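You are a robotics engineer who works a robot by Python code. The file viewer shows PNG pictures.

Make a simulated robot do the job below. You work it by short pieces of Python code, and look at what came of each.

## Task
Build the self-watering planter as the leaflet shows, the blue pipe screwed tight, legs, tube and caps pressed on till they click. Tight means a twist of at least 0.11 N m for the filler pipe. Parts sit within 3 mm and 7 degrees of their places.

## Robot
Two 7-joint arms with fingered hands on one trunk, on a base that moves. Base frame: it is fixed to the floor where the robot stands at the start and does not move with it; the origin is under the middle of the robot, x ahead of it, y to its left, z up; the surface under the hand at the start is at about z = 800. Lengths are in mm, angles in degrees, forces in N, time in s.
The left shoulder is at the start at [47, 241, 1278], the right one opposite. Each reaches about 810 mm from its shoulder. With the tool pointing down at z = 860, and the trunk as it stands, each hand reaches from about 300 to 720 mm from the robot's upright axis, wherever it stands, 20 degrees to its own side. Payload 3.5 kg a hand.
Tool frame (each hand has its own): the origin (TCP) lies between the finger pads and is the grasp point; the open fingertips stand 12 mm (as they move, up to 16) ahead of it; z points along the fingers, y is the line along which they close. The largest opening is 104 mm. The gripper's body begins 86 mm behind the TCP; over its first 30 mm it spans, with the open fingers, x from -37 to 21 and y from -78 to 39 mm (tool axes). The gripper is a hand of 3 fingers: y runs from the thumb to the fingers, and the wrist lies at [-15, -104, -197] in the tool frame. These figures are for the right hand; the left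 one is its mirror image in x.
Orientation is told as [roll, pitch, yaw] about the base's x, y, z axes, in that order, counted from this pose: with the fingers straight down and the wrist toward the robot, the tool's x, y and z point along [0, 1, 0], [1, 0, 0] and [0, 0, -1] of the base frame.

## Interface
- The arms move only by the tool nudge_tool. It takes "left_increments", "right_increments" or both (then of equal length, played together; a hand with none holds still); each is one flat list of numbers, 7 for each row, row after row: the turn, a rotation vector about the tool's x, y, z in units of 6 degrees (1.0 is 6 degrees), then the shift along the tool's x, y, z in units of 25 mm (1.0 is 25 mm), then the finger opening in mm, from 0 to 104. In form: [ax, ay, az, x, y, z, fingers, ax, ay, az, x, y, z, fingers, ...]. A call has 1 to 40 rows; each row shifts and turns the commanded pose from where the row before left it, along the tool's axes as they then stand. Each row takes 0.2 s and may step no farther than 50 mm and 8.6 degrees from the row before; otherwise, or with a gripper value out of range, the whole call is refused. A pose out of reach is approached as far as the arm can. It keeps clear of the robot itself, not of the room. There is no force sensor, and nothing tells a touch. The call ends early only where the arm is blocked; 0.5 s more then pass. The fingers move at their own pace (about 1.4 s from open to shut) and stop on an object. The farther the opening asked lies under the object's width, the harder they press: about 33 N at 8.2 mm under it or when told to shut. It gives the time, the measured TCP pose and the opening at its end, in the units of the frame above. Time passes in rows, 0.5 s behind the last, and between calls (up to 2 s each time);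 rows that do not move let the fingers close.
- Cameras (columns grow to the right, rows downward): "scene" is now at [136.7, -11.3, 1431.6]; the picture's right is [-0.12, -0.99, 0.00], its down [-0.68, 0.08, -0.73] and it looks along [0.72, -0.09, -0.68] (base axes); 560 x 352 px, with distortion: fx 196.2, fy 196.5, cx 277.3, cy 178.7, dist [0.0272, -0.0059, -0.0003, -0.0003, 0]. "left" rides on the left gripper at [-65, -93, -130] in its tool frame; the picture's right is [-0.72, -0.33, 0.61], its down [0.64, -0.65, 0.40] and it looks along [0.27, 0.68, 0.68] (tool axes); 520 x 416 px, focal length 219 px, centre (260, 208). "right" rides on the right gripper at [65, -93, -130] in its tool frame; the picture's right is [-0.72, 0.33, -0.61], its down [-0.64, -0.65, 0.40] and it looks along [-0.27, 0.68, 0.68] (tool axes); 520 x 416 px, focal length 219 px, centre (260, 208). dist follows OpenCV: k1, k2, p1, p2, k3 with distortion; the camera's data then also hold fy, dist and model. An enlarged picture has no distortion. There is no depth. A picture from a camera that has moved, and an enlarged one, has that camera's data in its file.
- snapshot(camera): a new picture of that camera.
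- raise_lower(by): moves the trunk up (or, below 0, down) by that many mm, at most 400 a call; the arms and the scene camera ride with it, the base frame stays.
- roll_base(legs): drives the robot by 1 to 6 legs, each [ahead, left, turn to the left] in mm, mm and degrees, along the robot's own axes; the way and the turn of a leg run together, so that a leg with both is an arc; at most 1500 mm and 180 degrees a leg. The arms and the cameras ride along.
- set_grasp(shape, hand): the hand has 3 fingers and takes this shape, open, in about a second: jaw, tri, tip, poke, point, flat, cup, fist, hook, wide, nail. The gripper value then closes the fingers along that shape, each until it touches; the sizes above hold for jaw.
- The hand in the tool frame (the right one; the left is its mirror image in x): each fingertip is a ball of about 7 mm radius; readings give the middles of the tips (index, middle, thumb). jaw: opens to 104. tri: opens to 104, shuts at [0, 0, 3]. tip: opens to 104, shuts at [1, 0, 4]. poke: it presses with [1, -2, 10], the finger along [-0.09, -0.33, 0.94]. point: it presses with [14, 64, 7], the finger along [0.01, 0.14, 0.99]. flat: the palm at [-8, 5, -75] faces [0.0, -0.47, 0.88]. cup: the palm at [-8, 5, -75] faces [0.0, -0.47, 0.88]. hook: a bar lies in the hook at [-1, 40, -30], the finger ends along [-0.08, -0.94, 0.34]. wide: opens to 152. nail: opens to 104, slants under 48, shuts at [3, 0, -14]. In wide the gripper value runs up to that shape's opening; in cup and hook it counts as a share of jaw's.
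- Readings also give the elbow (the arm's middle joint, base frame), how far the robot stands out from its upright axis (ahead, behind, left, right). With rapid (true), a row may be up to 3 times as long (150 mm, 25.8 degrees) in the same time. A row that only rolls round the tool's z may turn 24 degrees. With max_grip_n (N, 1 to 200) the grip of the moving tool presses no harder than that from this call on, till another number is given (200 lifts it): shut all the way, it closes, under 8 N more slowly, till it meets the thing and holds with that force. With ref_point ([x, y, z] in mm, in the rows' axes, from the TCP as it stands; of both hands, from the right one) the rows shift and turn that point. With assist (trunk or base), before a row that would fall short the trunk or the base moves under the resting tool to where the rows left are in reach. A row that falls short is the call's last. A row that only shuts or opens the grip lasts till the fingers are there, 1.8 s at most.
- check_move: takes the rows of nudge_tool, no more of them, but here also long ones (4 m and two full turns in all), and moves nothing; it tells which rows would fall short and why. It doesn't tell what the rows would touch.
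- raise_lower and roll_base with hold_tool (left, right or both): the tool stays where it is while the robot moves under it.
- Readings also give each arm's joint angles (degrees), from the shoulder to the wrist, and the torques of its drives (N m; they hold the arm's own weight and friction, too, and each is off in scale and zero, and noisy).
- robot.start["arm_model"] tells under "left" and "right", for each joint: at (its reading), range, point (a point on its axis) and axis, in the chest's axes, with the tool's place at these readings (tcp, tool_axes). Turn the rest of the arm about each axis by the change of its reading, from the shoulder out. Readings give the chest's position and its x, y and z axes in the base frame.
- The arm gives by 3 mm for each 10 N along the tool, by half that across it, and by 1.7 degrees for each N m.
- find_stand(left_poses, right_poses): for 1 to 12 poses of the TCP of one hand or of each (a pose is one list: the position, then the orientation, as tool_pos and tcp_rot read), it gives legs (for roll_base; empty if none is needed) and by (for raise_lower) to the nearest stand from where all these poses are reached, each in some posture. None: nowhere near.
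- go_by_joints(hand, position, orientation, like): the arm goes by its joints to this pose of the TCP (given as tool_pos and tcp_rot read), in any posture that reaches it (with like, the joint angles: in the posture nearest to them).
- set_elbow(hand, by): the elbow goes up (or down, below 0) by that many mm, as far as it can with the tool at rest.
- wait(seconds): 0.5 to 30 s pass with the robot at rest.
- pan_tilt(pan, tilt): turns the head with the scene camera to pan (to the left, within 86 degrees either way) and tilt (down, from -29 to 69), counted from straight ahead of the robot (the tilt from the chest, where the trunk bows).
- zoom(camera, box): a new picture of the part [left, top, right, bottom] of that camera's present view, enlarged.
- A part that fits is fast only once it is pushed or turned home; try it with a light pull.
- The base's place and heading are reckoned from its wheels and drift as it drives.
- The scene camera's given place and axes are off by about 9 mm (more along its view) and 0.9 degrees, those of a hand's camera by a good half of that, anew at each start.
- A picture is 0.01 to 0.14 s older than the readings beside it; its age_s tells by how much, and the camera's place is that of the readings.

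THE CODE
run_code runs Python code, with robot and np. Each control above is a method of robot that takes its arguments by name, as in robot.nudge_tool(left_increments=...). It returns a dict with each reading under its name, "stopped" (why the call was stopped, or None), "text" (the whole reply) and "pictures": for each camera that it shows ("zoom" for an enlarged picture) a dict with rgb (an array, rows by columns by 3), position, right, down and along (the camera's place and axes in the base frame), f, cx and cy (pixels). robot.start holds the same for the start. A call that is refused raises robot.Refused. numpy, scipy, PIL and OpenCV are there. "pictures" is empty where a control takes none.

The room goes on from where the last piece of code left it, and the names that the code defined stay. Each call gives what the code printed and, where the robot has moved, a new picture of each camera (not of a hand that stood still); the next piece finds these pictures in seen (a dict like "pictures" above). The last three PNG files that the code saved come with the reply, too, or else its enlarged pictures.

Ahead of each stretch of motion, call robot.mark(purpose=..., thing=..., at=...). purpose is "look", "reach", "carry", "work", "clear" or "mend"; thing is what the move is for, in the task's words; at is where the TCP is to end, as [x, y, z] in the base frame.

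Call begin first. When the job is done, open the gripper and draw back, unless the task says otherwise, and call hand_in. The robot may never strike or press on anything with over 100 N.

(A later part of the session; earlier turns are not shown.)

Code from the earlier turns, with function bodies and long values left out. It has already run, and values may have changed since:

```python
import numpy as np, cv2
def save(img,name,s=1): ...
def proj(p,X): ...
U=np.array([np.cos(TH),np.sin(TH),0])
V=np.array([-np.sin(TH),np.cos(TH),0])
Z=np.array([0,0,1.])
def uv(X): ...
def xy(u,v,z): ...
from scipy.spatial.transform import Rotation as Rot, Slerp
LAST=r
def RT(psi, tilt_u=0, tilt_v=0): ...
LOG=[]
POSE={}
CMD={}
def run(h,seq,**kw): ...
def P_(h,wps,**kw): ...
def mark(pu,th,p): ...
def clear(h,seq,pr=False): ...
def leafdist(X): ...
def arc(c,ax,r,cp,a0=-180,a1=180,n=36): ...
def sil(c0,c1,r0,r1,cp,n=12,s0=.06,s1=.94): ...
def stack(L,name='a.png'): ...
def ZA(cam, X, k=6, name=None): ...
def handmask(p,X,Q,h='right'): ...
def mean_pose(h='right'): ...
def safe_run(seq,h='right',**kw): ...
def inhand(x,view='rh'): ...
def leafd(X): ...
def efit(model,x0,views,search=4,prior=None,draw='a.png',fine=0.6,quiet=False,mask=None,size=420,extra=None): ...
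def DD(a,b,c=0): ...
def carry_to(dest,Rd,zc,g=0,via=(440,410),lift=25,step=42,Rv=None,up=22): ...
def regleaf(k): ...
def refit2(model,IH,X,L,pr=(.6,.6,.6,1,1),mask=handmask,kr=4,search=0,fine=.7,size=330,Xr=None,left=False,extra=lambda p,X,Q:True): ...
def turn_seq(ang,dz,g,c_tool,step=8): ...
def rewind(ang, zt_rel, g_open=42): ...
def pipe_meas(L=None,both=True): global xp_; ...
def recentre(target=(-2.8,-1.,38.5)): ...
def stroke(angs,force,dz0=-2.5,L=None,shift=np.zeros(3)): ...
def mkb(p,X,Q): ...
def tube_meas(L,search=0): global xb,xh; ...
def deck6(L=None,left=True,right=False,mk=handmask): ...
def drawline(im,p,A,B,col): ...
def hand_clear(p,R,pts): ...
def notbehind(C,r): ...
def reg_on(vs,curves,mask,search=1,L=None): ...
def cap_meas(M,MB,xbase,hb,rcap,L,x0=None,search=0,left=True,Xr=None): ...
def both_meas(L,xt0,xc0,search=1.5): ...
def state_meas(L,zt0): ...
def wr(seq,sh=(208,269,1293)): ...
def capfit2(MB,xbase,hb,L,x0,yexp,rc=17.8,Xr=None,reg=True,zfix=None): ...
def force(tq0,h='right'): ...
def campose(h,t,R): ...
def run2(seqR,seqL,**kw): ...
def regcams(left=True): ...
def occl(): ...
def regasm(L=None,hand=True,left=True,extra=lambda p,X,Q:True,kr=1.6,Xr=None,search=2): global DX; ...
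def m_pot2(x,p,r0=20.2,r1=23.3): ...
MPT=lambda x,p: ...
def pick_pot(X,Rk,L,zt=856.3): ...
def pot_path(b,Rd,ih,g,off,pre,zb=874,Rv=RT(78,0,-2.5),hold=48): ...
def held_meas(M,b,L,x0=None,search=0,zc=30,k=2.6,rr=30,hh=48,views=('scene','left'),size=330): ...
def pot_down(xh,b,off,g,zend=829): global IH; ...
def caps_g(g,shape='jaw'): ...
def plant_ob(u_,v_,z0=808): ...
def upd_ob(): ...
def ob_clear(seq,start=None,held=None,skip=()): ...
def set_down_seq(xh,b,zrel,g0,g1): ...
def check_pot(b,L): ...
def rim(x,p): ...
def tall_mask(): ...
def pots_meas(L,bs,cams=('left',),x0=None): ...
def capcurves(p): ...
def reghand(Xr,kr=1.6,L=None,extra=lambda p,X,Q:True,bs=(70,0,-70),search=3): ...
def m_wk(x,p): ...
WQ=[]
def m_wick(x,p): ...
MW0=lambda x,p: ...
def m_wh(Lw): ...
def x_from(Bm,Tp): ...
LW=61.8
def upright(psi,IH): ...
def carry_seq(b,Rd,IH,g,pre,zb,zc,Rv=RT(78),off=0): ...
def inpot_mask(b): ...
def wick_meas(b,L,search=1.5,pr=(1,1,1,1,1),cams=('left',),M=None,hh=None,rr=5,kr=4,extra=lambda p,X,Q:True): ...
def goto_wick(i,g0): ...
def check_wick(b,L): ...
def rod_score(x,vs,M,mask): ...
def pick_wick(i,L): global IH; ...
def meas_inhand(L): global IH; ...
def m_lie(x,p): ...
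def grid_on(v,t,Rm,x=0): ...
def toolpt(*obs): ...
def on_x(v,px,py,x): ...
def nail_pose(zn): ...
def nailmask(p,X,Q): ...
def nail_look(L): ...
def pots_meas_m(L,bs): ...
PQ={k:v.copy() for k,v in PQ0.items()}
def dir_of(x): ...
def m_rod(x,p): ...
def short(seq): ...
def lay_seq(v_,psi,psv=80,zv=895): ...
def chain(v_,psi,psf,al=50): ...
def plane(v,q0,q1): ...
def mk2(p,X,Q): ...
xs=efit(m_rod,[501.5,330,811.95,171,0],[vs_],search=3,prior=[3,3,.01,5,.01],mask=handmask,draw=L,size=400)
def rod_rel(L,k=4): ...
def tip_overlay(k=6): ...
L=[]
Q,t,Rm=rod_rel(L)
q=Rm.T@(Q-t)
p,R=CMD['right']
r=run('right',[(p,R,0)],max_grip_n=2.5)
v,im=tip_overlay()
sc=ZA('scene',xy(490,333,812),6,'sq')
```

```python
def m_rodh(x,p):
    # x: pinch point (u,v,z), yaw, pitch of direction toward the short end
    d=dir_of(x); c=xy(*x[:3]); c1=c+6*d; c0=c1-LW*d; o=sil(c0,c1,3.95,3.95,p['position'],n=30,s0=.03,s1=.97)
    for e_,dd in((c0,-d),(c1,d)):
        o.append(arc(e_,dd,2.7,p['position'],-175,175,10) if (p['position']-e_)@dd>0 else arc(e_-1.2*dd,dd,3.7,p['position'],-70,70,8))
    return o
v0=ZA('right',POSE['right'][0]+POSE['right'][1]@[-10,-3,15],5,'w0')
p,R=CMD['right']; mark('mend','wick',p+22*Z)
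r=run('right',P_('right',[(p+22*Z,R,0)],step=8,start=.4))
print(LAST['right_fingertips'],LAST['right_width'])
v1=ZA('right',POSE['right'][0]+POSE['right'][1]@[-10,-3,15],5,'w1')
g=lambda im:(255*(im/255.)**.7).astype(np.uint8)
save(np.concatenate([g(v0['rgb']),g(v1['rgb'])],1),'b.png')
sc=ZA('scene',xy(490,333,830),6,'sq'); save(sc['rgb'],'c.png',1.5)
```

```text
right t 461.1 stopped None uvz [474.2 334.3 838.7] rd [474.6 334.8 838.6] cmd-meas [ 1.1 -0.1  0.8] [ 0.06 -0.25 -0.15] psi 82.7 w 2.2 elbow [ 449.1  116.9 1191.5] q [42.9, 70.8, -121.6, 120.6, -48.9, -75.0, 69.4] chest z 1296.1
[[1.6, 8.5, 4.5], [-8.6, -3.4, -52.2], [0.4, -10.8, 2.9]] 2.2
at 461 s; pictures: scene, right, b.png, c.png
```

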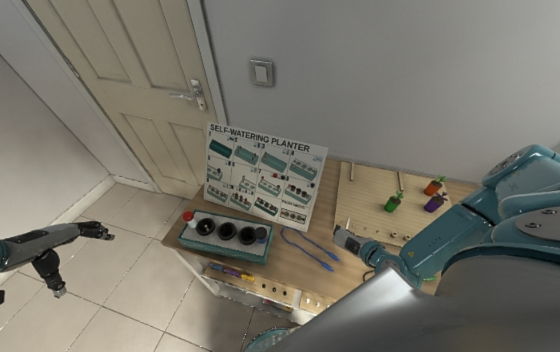

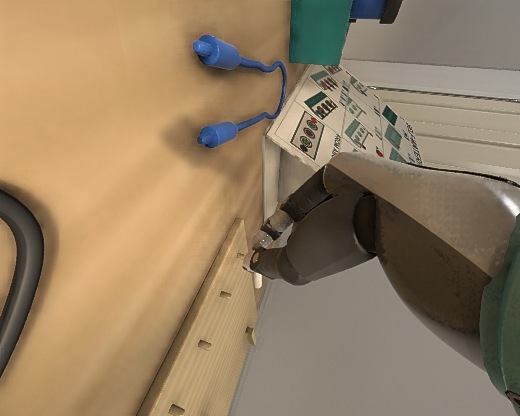

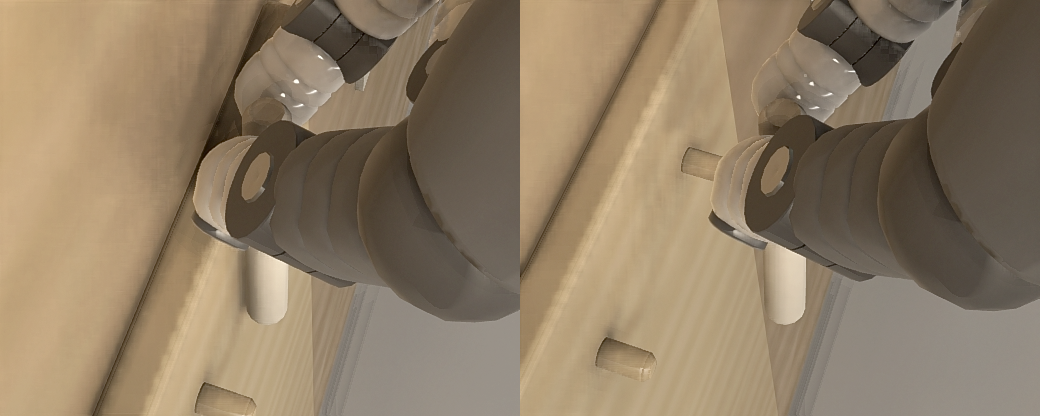

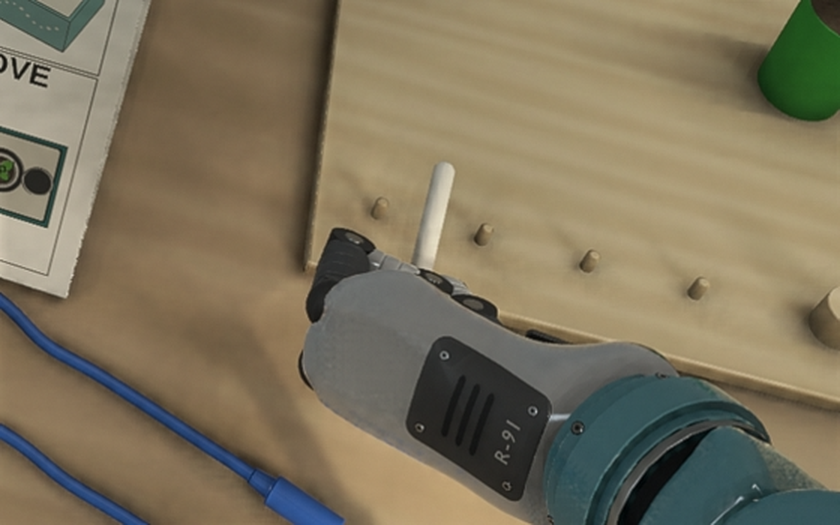

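```python
L=[]; regcams(left=False)
t=mean_pose(); Rm=POSE['right'][1]; f=np.array(LAST['right_fingertips']); pin=(f[0]+f[2])/2+[0,.3,0]
Pn=t+Rm@pin; x0=np.r_[uv(Pn)[:3],172.6,0]
x0[:3]=[Pn@U,Pn@V,Pn[2]]
C=Pn-25*dir_of(x0)
vr=ZA('right',C,5,'rh'); vr['position']=vr['position']+t-POSE['right'][0]; vs_=ZA('scene',C,6,'sh')
y=efit(m_rodh,x0,[vr,vs_],search=2,prior=[2,2,2,4,4],mask=handmask,draw=L,size=420)
save(L[0],'a.png')
print('pinch fit',(Rm.T@(xy(*y[:3])-t)).round(2),'tips',pin.round(2))
a=Rm.T@dir_of(y); print('axis',a.round(3))
B=Rm.T@(xy(*y[:3])-(LW-6)*dir_of(y)-t); print('bottom',B.round(2))
```

```text
[476.51 334.99 836.22 172.21   0.94] ['14/17 0.20', '52/53 0.07']
pinch fit [0.93 0.62 3.01] tips [ 1.   -0.85  3.7 ]
axis [ 0.633  0.008 -0.774]
bottom [-34.42   0.19  46.19]
at 461 s; pictures: a.png
```

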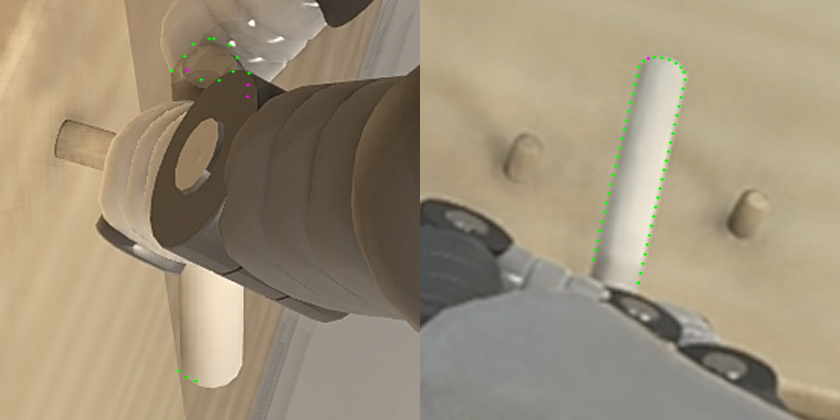

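```python
L=[]
def mk2(p,X,Q):
    ok=handmask(p,X,Q)
    if p['cam']=='right':
        s=-(X-xy(*y[:3]))@dir_of(y); ok=ok|(s>36)
    return ok
y=efit(m_rodh,y,[vr,vs_],search=1,prior=[2,2,2,4,4],mask=mk2,draw=L,size=420); save(L[0],'a.png')
top=Rm.T@(xy(*y[:3])-t); a=Rm.T@dir_of(y); B=Rm.T@(xy(*y[:3])-(LW-6)*dir_of(y)-t)
print(top.round(2),a.round(3),B.round(2))
IH=(B+(pin-top)*[.5,.5,.5],a); print(IH)
for psi in (45,50,55,60,65):
    R=RT(psi,40); Rd=Rot.from_rotvec(np.cross(R@IH[1],Z)).as_matrix()@R
    print(psi,(R@IH[1]).round(3), 'wrist',uv(xy(*PQ[0],876)-Rd@IH[0]+Rd@[-15,-104,-197]),'cam',uv(xy(*PQ[0],876)-Rd@IH[0]+Rd@[65,-93,-130]))
```

```text
[475.89 335.02 836.32 172.48  -0.21] ['32/40 0.27', '52/53 0.08']
[1.25 0.57 2.47] [ 0.649  0.003 -0.761] [-34.96   0.4   44.93]
(array([-35.08111744,  -0.30421566,  45.54550084]), array([ 0.64882191,  0.00291014, -0.76093473]))
45 [0.002 0.008 1.   ] wrist [ 380.6  528.6 1073.3] cam [ 314.6  610.2 1074.2]
50 [0.001 0.008 1.   ] wrist [ 395.7  531.6 1073.3] cam [ 322.8  607.1 1074.2]
55 [0.    0.008 1.   ] wrist [ 410.5  535.9 1073.3] cam [ 331.3  604.8 1074.2]
60 [-0.001  0.008  1.   ] wrist [ 424.8  541.5 1073.3] cam [ 339.9  603.2 1074.2]
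65 [-0.001  0.008  1.   ] wrist [ 438.6  548.3 1073.3] cam [ 348.7  602.3 1074.2]
at 461 s; pictures: a.png
```

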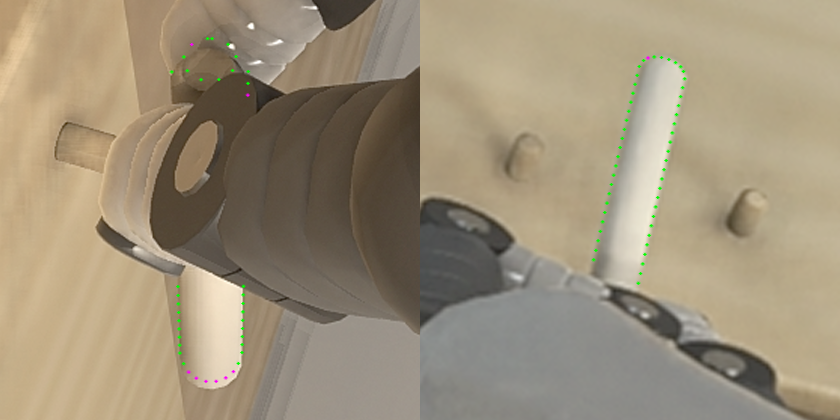

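```python
def upR(psi,tu=40.5):
    R=RT(psi,tu); 
    for _ in range(2): R=Rot.from_rotvec(np.cross(R@IH[1],Z)).as_matrix()@R
    return R
p,R=CMD['right']
for psf in (55,50,45):
    Rd=upR(psf); dest=xy(PQ[0][0],PQ[0][1],880)-Rd@IH[0]+2*U+.5*V
    w=[(xy(465,366,895),RT(65,0),0),(xy(405,540,978),RT(65,40),0),(xy(*uv(dest)[:2],978),Rd,0),(dest,Rd,0)]
    seq=P_('right',w,blend=[45,50,22],step=34,ang=6.5,start=.3)
    print(psf,len(seq),short(seq),wr(seq)[::3],uv(dest)); clear('right',seq); ob_clear(seq,held=[(IH[0],10,4)])
    print(' min leaf dist of wick end',min(leafdist(p_+R_@IH[0]) for p_,R_,g_ in seq))
    dn=[(dest-k*Z,Rd,0) for k in (15,30,45,62)]
    print(' down',short(seq+dn)); ob_clear(dn,start=(dest,Rd,0))
```

```text
55 23 OK [331, 301, 292, 302, 320, 346, 361, 395] [358.3 701.8 937.4]
min leaflet dist finger,thumb,knuckle,cam,wrist [ 64  83  61 207 144]
clearances {'pipe*': (16, 17), 'p_left*': (40, 22), 'p_mid*': (11, 22), 'p_right*': (37, 22)}
 min leaf dist of wick end 41
 down OK
clearances {'pipe': (27, 3), 'p_left': (24, 3), 'p_mid': (-8, 3), 'p_right': (12, 3)}
50 23 OK [331, 301, 292, 302, 320, 344, 353, 384] [358.2 701.6 937.4]
min leaflet dist finger,thumb,knuckle,cam,wrist [ 64  83  61 208 146]
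clearances {'pipe*': (16, 17), 'p_left*': (40, 22), 'p_mid*': (11, 22), 'p_right*': (37, 22)}
 min leaf dist of wick end 41
 down OK
clearances {'pipe': (25, 3), 'p_left': (25, 3), 'p_mid': (-8, 3), 'p_right': (12, 3)}
45 23 OK [331, 301, 292, 302, 320, 342, 345, 375] [358.  701.4 937.4]
min leaflet dist finger,thumb,knuckle,cam,wrist [ 64  83  61 208 148]
clearances {'pipe*': (16, 17), 'p_left*': (40, 22), 'p_mid*': (11, 22), 'p_right*': (37, 22)}
 min leaf dist of wick end 41
 down OK
clearances {'pipe': (24, 3), 'p_left': (27, 3), 'p_mid': (-8, 3), 'p_right': (13, 3)}
at 461 s; pictures: scene
```

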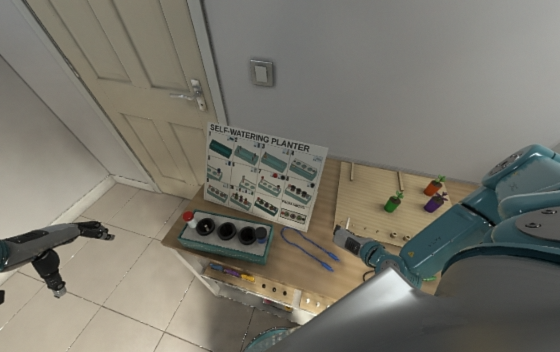

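```python
Rd=upR(52); dest=xy(PQ[0][0],PQ[0][1],879)-Rd@IH[0]+2*U+.5*V
w=[(xy(465,366,897),RT(65,0),0),(xy(405,535,984),RT(65,40),0),(xy(*uv(dest)[:2],984),Rd,0),(dest,Rd,0)]
seq=P_('right',w,blend=[45,50,22],step=34,ang=6.5,start=.3)
mark('carry','wick',dest); r=safe_run(seq)
print(LAST['right_fingertips'],LAST['right_width'])
v1=ZA('right',POSE['right'][0]+POSE['right'][1]@[-10,-3,15],4,'w1'); vl=ZA('left',xy(*PQ[0],900),4,'w2')
save(np.concatenate([g(v1['rgb']),g(vl['rgb'])],1),'b.png')
```

```text
right t 466.2 stopped None uvz [355.9 701.1 932.9] rd [357.6 702.8 933.7] cmd-meas [2.3 0.6 3.5] [-0.04 -0.05 -0.3 ] psi 52.3 w 2.2 elbow [ 466.9  269.8 1137.2] q [52.6, 42.8, -80.8, 106.1, 30.5, -30.8, 86.6] chest z 1295.5
[[1.6, 8.5, 4.5], [-8.6, -3.4, -52.2], [0.4, -10.8, 2.9]] 2.2
at 466 s; pictures: scene, right, b.png
```

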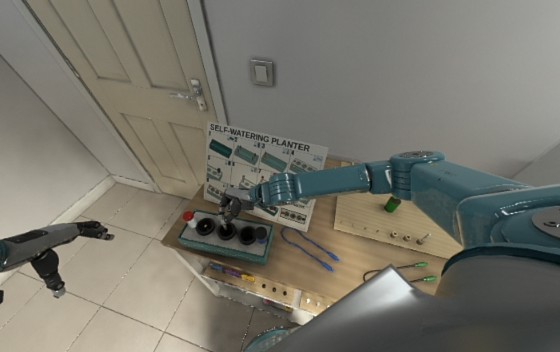

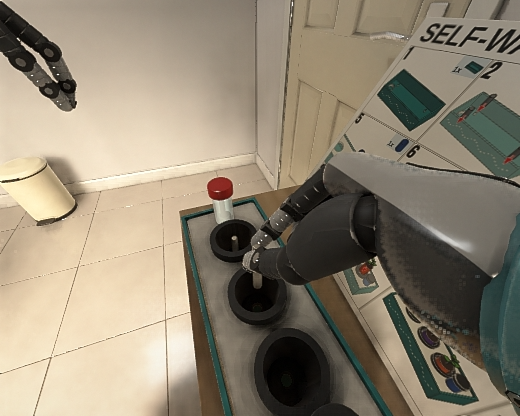

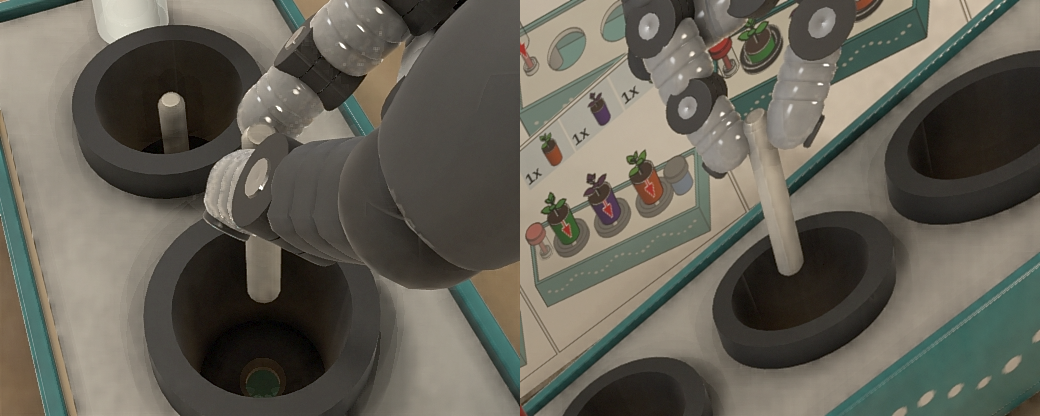

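```python
L=[]
x=wick_meas(0,L,search=3,pr=(2,2,2,2,2),cams=('left','scene'))
stack(L)
```

```text
hand cam offset [ 0.58  0.65 -0.39]
[354.55 703.64 873.38   0.05   0.39] ['9/11 0.25', '48/49 0.13', '32/35 0.17']
 pred [354.09 703.39 875.11   0.05  -0.04] err bottom [0.66 0.81] top [0.71 1.27] inhand [-36.37   0.17  46.73]
at 466 s; pictures: a.png
```

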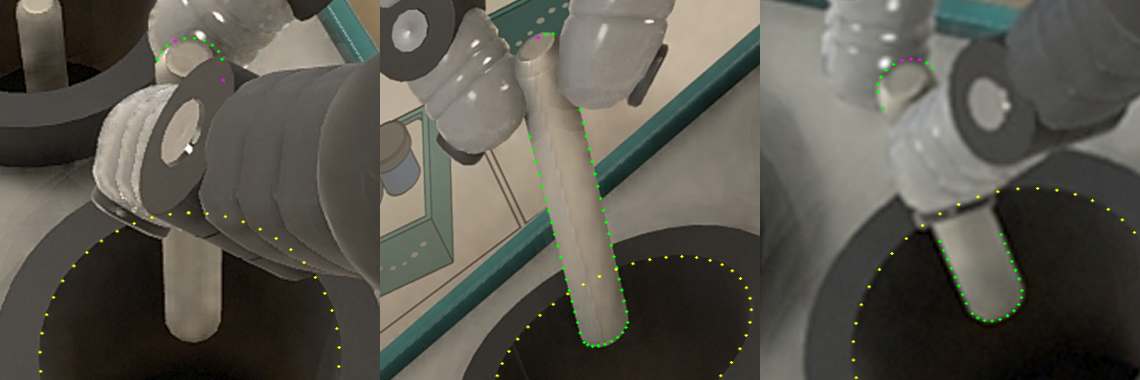

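```python
IH=inhand(x,'tr')
p,R=CMD['right']; d=xy(PQ[0][0]-x[0],PQ[0][1]-x[1],0)*.8+(829-x[2])*Z
mark('carry','wick',p+d); r=safe_run(P_('right',[(p+d,R,0)],step=14,start=.4))
print(LAST['right_fingertips'])
L=[]
_hm=handmask
def hm_far(p,X,Q,h='right'):
    ok=_hm(p,X,Q,h)
    if p['cam']=='right':
        t,Rm=POSE['right']; s=((X-t)@Rm)@IH[1]; ok=ok|((s<-40)&(np.linalg.norm(np.cross((X-t)@Rm-IH[0],IH[1]),axis=1)<8))
    return ok
handmask=hm_far
try: x=wick_meas(0,L,search=2,pr=(1,1,1,.5,.5),cams=('left','scene'))
finally: handmask=_hm
stack(L)
```

```text
right t 467.6 stopped None uvz [355.1 701.5 888.6] rd [355.8 701.4 890.2] cmd-meas [ 2.6 -0.4  3.5] [ 0.05 -0.06 -0.34] psi 52.3 w 2.2 elbow [ 454.   270.7 1115.5] q [47.8, 40.0, -80.5, 99.3, 26.9, -25.7, 85.4] chest z 1295.5
[[1.6, 8.5, 4.5], [-8.6, -3.4, -52.2], [0.4, -10.8, 2.9]]
hand cam offset [ 0.46 -0.16  0.51]
[353.78 702.94 829.43  -0.36   0.39] ['25/27 0.08', '22/25 0.14', '21/23 0.15']
 pred [353.63 703.14 829.91   0.06   0.48] err bottom [-0.11  0.11] top [-0.49  0.57] inhand [-36.87   0.1   46.94]
at 468 s; pictures: scene, right, a.png
```

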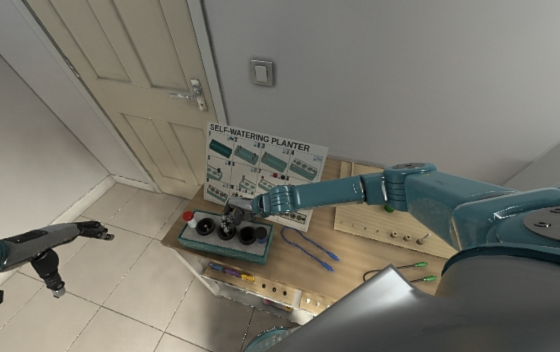

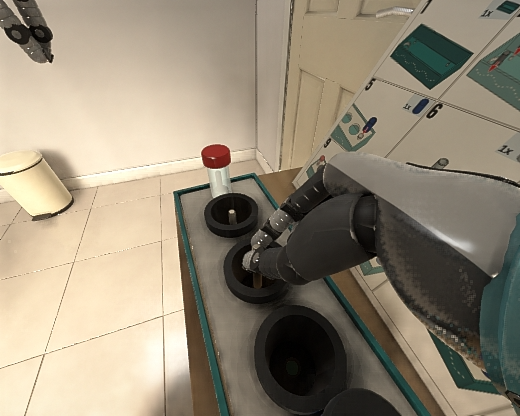

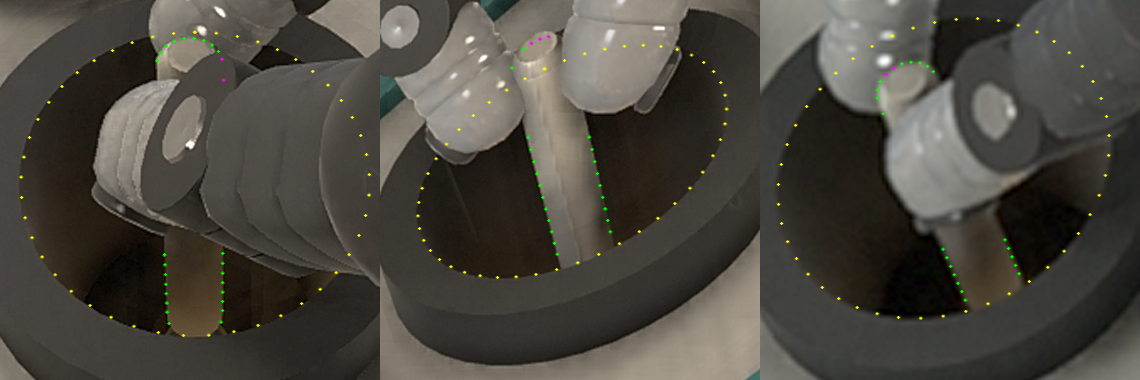

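```python
IH=inhand(x,'tr')
p,R=CMD['right']; d=-10*Z+.15*U
mark('carry','wick',p+d); r=safe_run(P_('right',[(p+d,R,0)],step=4,start=.6))
print(LAST['right_fingertips'])
L=[]; handmask=hm_far
try: x=wick_meas(0,L,search=1.5,pr=(1,1,1,.5,.5),cams=('left','scene'))
finally: handmask=_hm
stack(L)
```

```text
right t 468.9 stopped None uvz [354.6 699.9 879.2] rd [356.3 699.9 879.1] cmd-meas [3.3 1.2 2.9] [-0.04 -0.12 -0.25] psi 52.2 w 2.2 elbow [ 452.7  269.9 1114.1] q [46.5, 39.4, -80.3, 97.7, 26.1, -24.5, 85.2] chest z 1295.5
[[1.6, 8.5, 4.5], [-8.6, -3.4, -52.2], [0.4, -10.8, 2.9]]
hand cam offset [ 0.54  0.12 -0.58]
[353.48 701.93 818.65  -0.59   0.29] ['12/14 0.09', '14/16 0.11', '12/13 0.16']
 pred [353.28 701.73 818.98  -0.31   0.3 ] err bottom [-0.41 -0.9 ] top [-1.09 -0.63] inhand [-37.12   0.39  47.16]
at 469 s; pictures: scene, right, a.png
```

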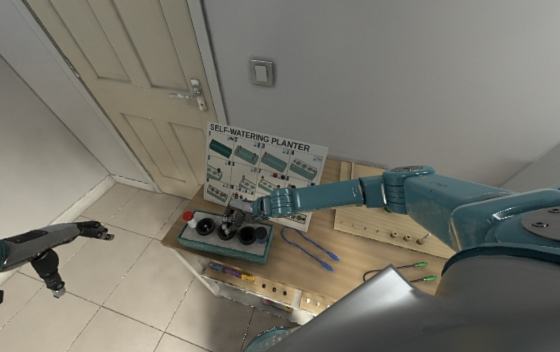

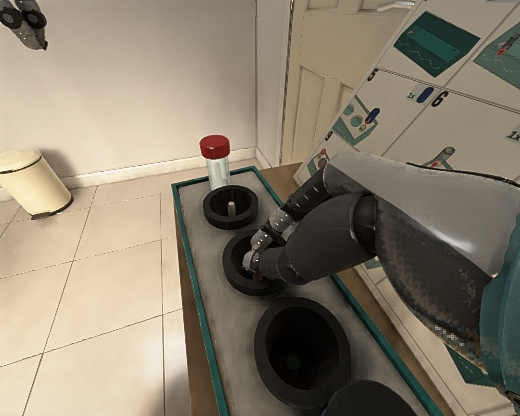

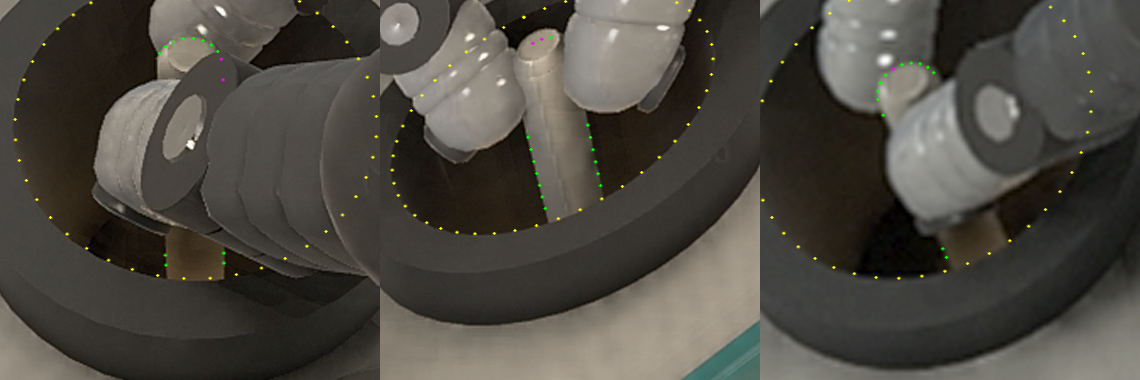

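```python
p,R=CMD['right']; mark('clear','wick',p+30*Z)
r=run('right',[(p,R,14)]+P_('right',[(p,R,14)])[:0],max_grip_n=6)
print(LAST['right_fingertips'])
L=[]
v1=ZA('right',xy(*PQ[0],862),4,'w1'); vl=ZA('left',xy(*PQ[0],865),6,'w2')
save(np.concatenate([g(v1['rgb']),g(vl['rgb'])],1),'b.png')
```

```text
right t 470.2 stopped None uvz [354.6 700.  879.5] rd [356.2 700.  879.4] cmd-meas [3.3 1.  2.5] [-0.06 -0.1  -0.25] psi 52.3 w 11.9 elbow [ 452.7  269.9 1114.1] q [46.5, 39.4, -80.3, 97.7, 26.0, -24.5, 85.2] chest z 1295.5
[[-0.7, 13.9, 3.8], [-9.5, -3.6, -47.4], [0.3, -15.3, 2.5]]
at 470 s; pictures: scene, right, b.png
```

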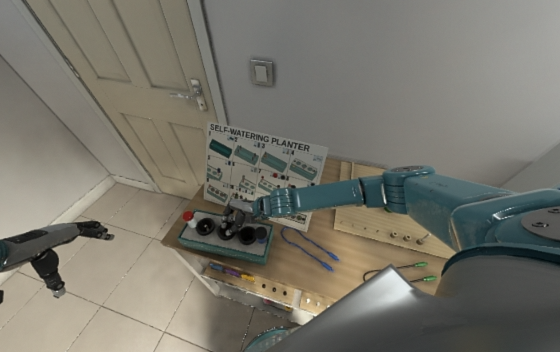

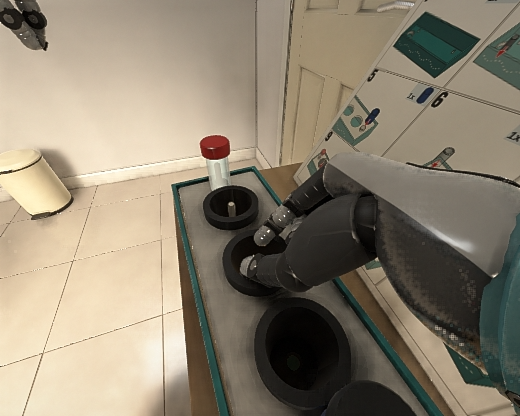

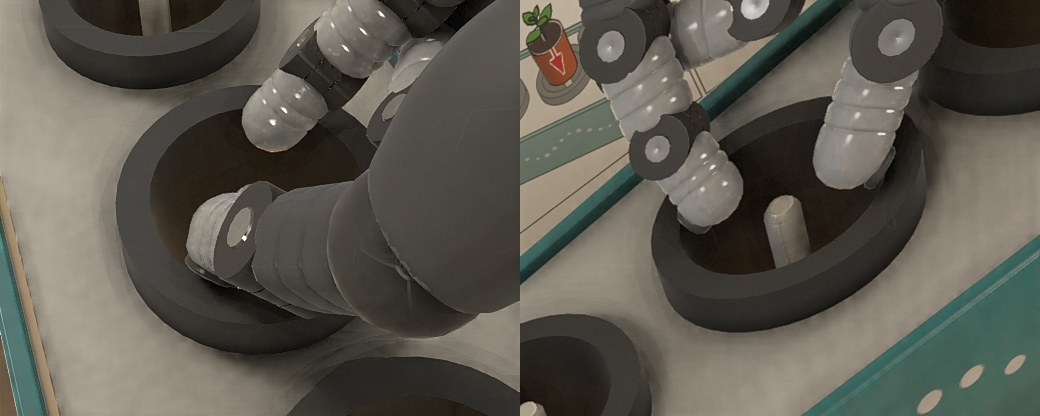

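```python
Rk=RT(72)
p,R=CMD['right']; X=WQ[2]; dest=xy(X[0],X[1],888)-Rk@[.8,-1,0]-1*U-1.5*V
w=[(xy(*uv(p)[:2],936),R,14),(xy(398,545,948),RT(58,15),22),(xy(455,365,925),Rk,22),(dest+20*Z+10*V,Rk,22),(dest,Rk,22)]
seq=P_('right',w,blend=[22,40,70,18],step=45); clear('right',seq); print(wr(seq)); ob_clear(seq); print(len(seq),short(seq))
mark('reach','wick',dest); r=safe_run(seq,max_grip_n=6)
L=[]; regcams(); xw=check_wick(0,L); xw1=check_wick(70,L); stack(L)
```

```text
min leaflet dist finger,thumb,knuckle,cam,wrist [ 71  98  85 233 163]
[414, 392, 361, 333, 307, 288, 279, 276, 278, 286, 300, 320, 344, 371, 402, 428, 446, 454]
clearances {'wick3': (11, 17), 'pipe': (24, 3), 'p_left': (28, 0), 'p_mid': (1, 0), 'p_right': (20, 0)}
18 OK
right t 474.2 stopped None uvz [519.4  96.9 883.9] rd [519.9  97.9 885.3] cmd-meas [ 0.2 -1.4  4.1] [-0.32  0.07 -0.4 ] psi 72.4 w 18.3 elbow [ 394.9   35.2 1331.8] q [32.2, 105.5, -107.0, 88.2, 31.7, 40.3, 31.2] chest z 1295.4
[353.17 702.92 866.23 353.43 703.04] ['42/44 0.07', '28/30 0.20']
wick 0 top off [-0.72  0.09] z 866.2 tilt 0.4
[349.   774.59 866.23 349.18 774.83] ['38/40 0.13', '32/34 0.18']
wick 70 top off [ 0.09 -0.79] z 866.2 tilt 0.4
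at 474 s; pictures: scene, right, a.png
```

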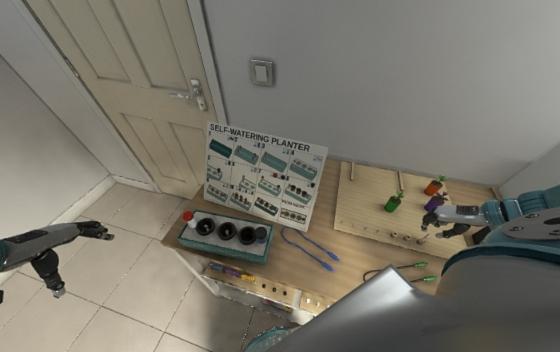

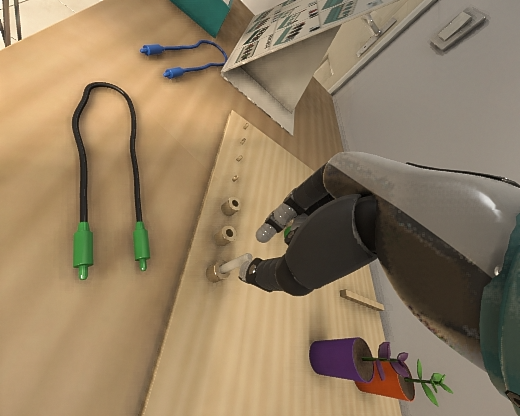

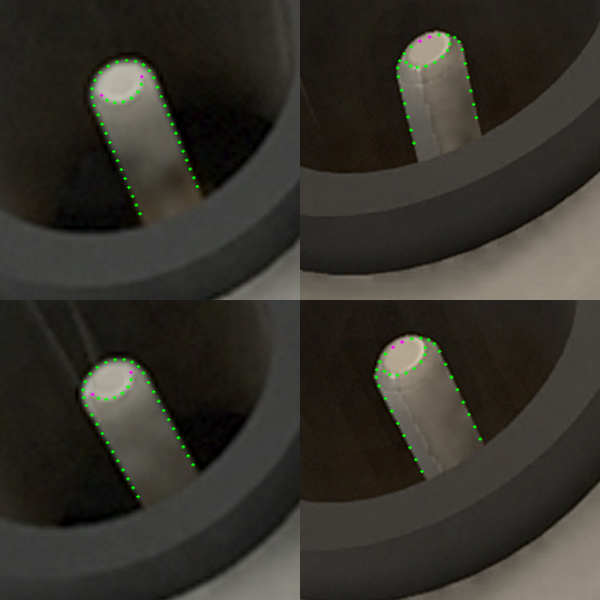

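```python
print(LAST['right_fingertips'])
l=[x for x in LOG if x['h']=='right'][-1]; print(uv(l['cam'][0]),uv(l['rd'][0]),uv(l['fk'][0]),uv(CMD['right'][0]),uv(mean_pose()))
X=WQ[2]; vs_=ZA('scene',xy(X[0],X[1],868),6,'sh'); vr=ZA('right',xy(X[0],X[1],850),4,'rh')
def ov(v,t,Rm,s=2):
    f=np.array(LAST['right_fingertips']); im=cv2.resize(g(v['rgb']),None,fx=s,fy=s,interpolation=cv2.INTER_CUBIC)
    for F,r_ in((f[0],7),(f[2],7.5)):
        c=t+Rm@F; a=c-v['position']; a/=np.linalg.norm(a); e1=np.cross(a,Z); e1/=np.linalg.norm(e1); e2=np.cross(a,e1)
        for th in np.linspace(0,6.283,36):
            q=proj(v,c+r_*(np.cos(th)*e1+np.sin(th)*e2))*s; cv2.circle(im,(int(q[0]),int(q[1])),1,(0,255,0),-1)
    return im
save(ov(vs_,*POSE['right']),'b.png'); save(ov(vr,*POSE['right']),'c.png')
```

```text
[[-0.3, 17.9, 3.9], [-8.9, -2.1, -46.5], [-0.3, -19.2, 2.9]]
[519.4  96.9 883.9] [519.9  97.9 885.3] [520.3  97.9 886.6] [519.5  95.5 888. ] [519.7  96.9 885.9]
at 474 s; pictures: b.png, c.png
```

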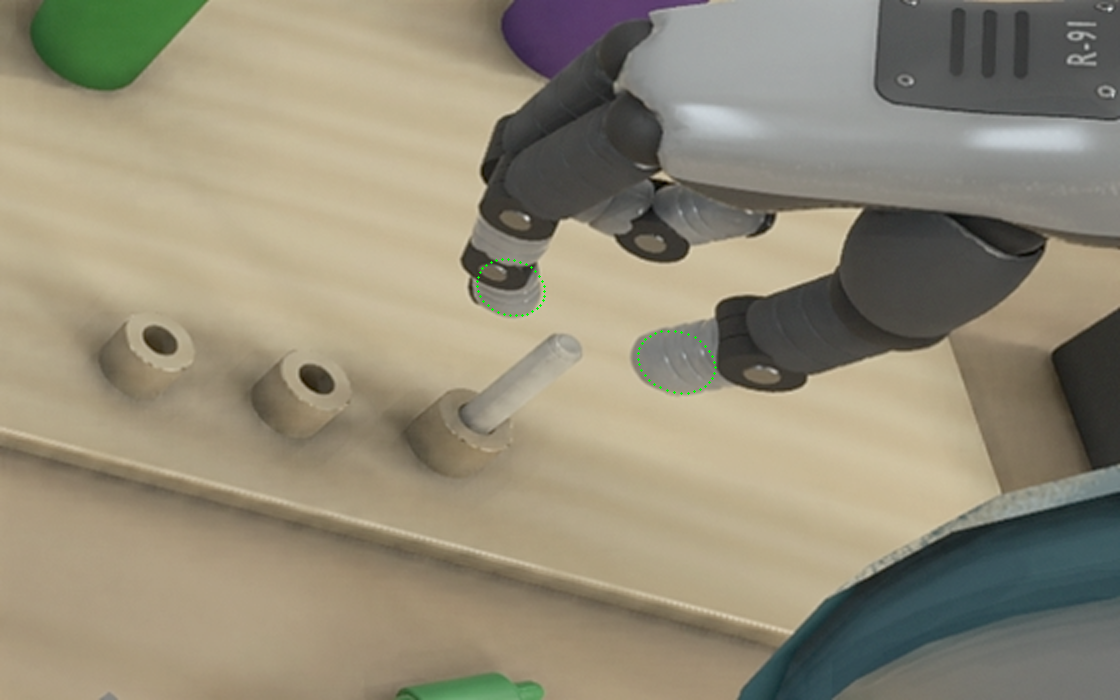

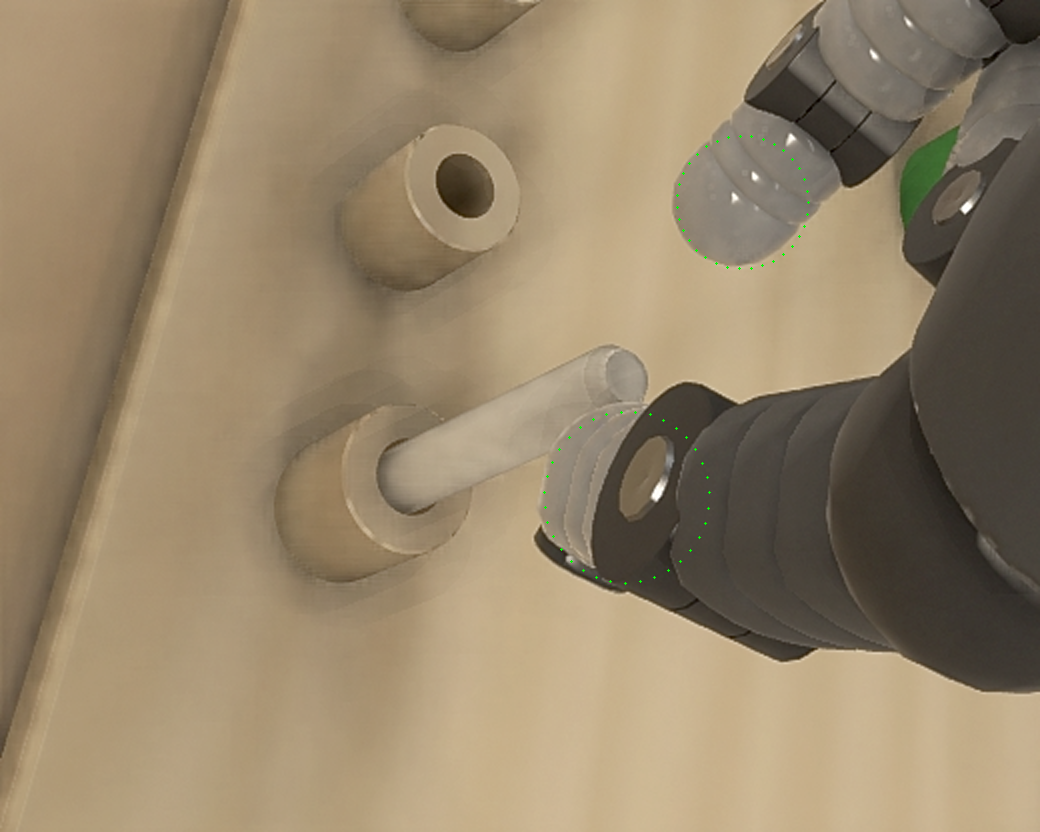

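```python
def m_w3(x,p):
    top=xy(*x[:3]); c=xy(x[3],x[4],826); ax=(top-c)/np.linalg.norm(top-c)
    return sil(c,top,3.95,3.95,p['position'],n=18,s0=.1,s1=.95)+[arc(top-1.4*ax,ax,3.85,p['position'],100,260,10),arc(top,ax,2.7,p['position'],-80,80,8)]
def w3_rel(x0,L,zt=6):
    vs_=ZA('scene',xy(x0[0],x0[1],862),6,'sh'); vr=ZA('right',xy(x0[0],x0[1],850),4,'rh')
    x=efit(m_w3,x0,[vr,vs_],search=2,prior=[3,3,2,3,3],mask=handmask,draw=L,size=380)
    top=xy(*x[:3]); c=xy(x[3],x[4],826); ax=(top-c)/np.linalg.norm(top-c); t,Rm=POSE['right']
    q=Rm.T@(top-zt*ax-t); print('grip point in tool',q.round(2),'axis',(Rm.T@ax).round(3)); return x,q
L=[]; x3,q=w3_rel(np.array([X[0],X[1],869.8,X[0],X[1]]),L); stack(L)
```

```text
[520.09  95.57 869.28 520.06  95.47] ['36/36 0.19', '51/54 0.13']
grip point in tool [-1.11 -1.16 20.61] axis [ 0.001  0.008 -1.   ]
at 474 s; pictures: a.png
```

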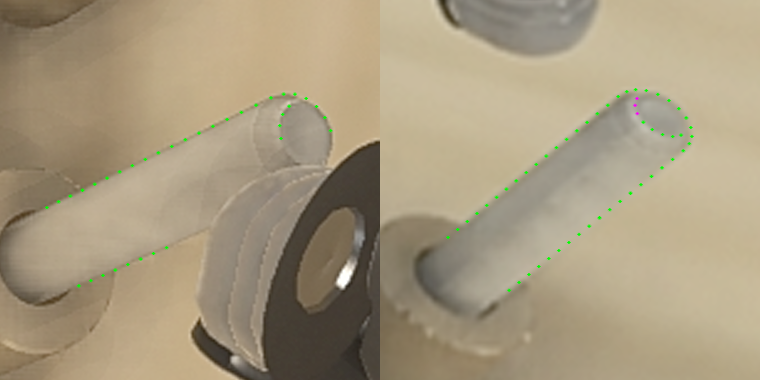

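```python
p,R=CMD['right']; TG=np.array([.6,-.9,3.6]); d=POSE['right'][1]@(q-TG)
mark('reach','wick',p+d); r=safe_run(P_('right',[(p+d,R,16)],step=8,start=.5))
print(LAST['right_fingertips'])
L=[]; x3,q=w3_rel(x3,L); stack(L)
```

```text
right t 475.6 stopped None uvz [520.6  94.9 867.6] rd [521.7  95.4 868. ] cmd-meas [ 0.5 -0.1  3.4] [-0.2   0.07 -0.51] psi 72.5 w 13.7 elbow [ 402.4   38.1 1320.1] q [32.8, 102.1, -109.0, 84.9, 34.0, 40.9, 29.4] chest z 1295.4
[[-0.1, 14.6, 3.7], [-8.9, -2.1, -46.5], [0.5, -15.6, 3.5]]
[519.71  95.63 869.47 519.67  95.6 ] ['39/39 0.17', '49/54 0.12']
grip point in tool [1.05 0.41 4.08] axis [-0.001  0.005 -1.   ]
at 476 s; pictures: scene, right, a.png
```

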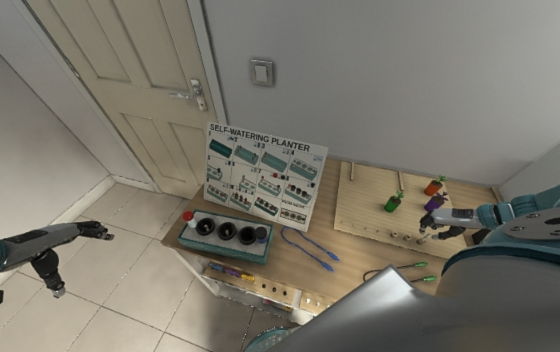

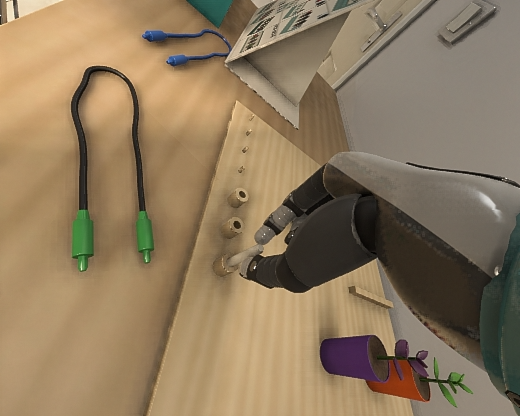

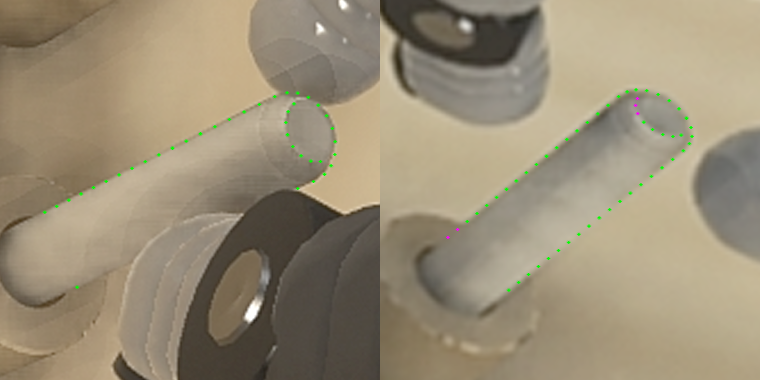

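```python
p,R=CMD['right']; d=POSE['right'][1]@np.array([.3,.8,0])
r=run('right',[(p+d,R,16),(p+d,R,0)],max_grip_n=2.5)
print(LAST['right_fingertips'])
L=[]; x3,q=w3_rel(x3,L); stack(L)
```

```text
right t 476.9 stopped None uvz [522.5  97.1 868.8] rd [521.6  96.4 868.3] cmd-meas [-1.5 -1.4  2.2] [-0.29  0.06 -0.48] psi 72.5 w 3.6 elbow [ 401.3   41.3 1322.9] q [32.7, 102.2, -108.6, 85.2, 33.7, 40.7, 29.7] chest z 1295.4
[[1.1, 8.2, 3.9], [-8.8, -4.0, -49.6], [0.5, -9.9, 3.2]]
[518.81  97.99 870.62 519.23  96.01] ['27/33 0.18', '42/43 0.20']
grip point in tool [ 3.69 -0.54  4.2 ] axis [ 0.023  0.044 -0.999]
at 477 s; pictures: scene, right, a.png
```

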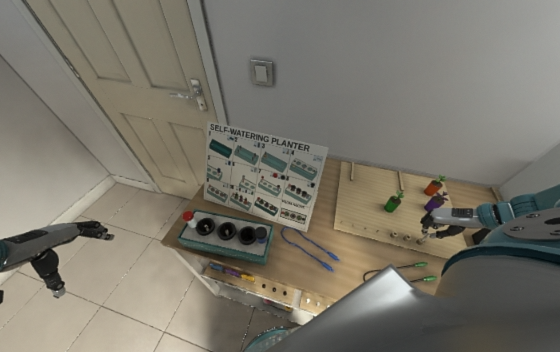

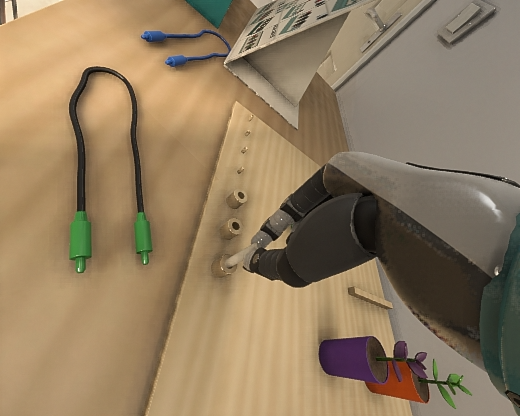

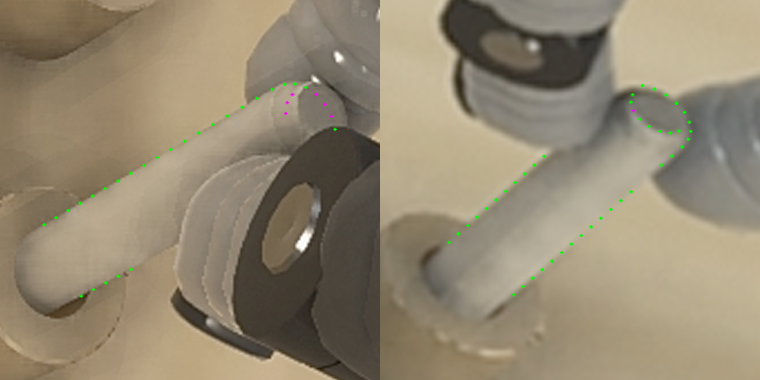

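```python
t,Rm=POSE['right']
def m_rel(x,p):  # x: top in tool (3), tilt ax, ay
    top=t+Rm@x[:3]; ax=Rm@np.array([np.tan(np.radians(x[3])),np.tan(np.radians(x[4])),-1]); ax/=np.linalg.norm(ax); c=top-43*ax
    return sil(c,top,3.95,3.95,p['position'],n=22,s0=.1,s1=.95)+[arc(top-1.4*ax,ax,3.85,p['position'],100,260,10),arc(top,ax,2.7,p['position'],-175,175,14)]
vr=ZA('right',t+Rm@[0,0,12],5,'rh'); L=[]
for y0 in (-.85,):
    yy=efit(m_rel,[2.5,y0,-2,1,2],[vr],search=2,prior=[5,.05,5,5,5],mask=handmask,draw=L,size=520)
v,im=tip_overlay(); save(im,'b.png',.8); stack(L)
vs_=ZA('scene',xy(x3[0],x3[1],865),6,'sh'); save(ov(vs_,t,Rm,3)[300:800,550:1150],'c.png')
```

```text
[ 4.15 -0.85 -4.14  2.13  0.69] ['45/47 0.15']
at 477 s; pictures: b.png, a.png, c.png
```

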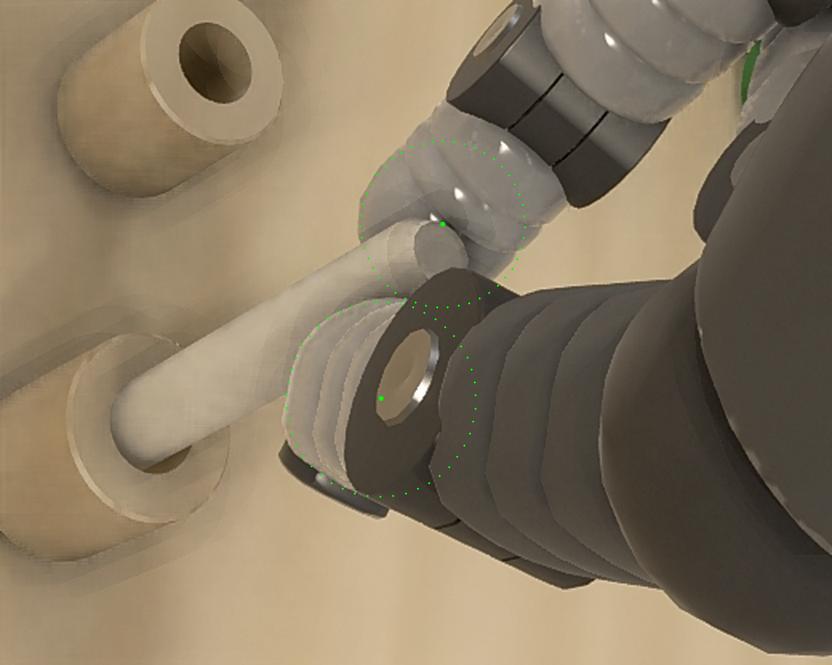

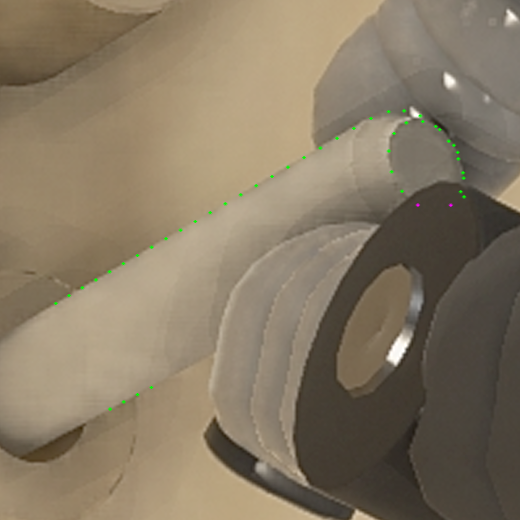

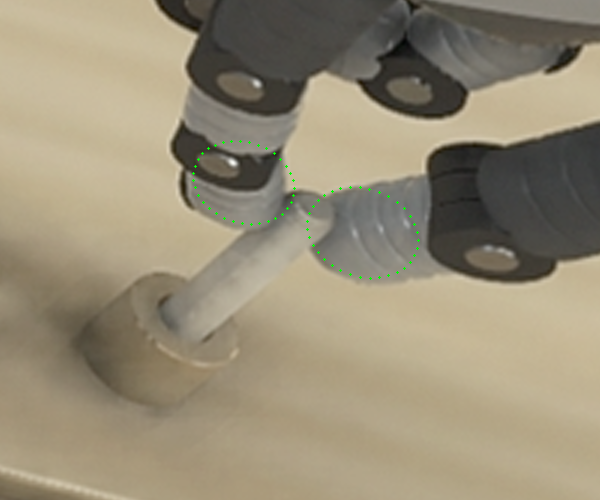

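```python
p,R=CMD['right']; mark('mend','wick',p)
r=run('right',[(p,R,14)],max_grip_n=6); print(LAST['right_fingertips'])
def rel3(y0,zfix,L):
    global t,Rm
    t,Rm=POSE['right']; vr=ZA('right',t+Rm@[0,0,12],5,'rh'); y0=np.array(y0,float); y0[2]=zfix
    yy=efit(m_rel,y0,[vr],search=2,prior=[5,5,.02,1,1],mask=handmask,draw=L,size=420); return yy
L=[]; y1=rel3([3,-1,0,0,0],-4.14,L); stack(L)
```

```text
right t 478.2 stopped None uvz [522.6  97.2 868.7] rd [521.6  96.5 868.3] cmd-meas [-1.6 -1.5  2.2] [-0.3   0.05 -0.48] psi 72.5 w 12.4 elbow [ 401.3   41.3 1322.9] q [32.7, 102.2, -108.6, 85.2, 33.7, 40.7, 29.7] chest z 1295.4
[[-0.6, 13.7, 3.7], [-9.3, -3.0, -47.7], [0.5, -14.7, 3.1]]
[ 2.55 -3.37 -4.14  0.21 -0.02] ['48/49 0.16']
at 478 s; pictures: scene, right, a.png
```

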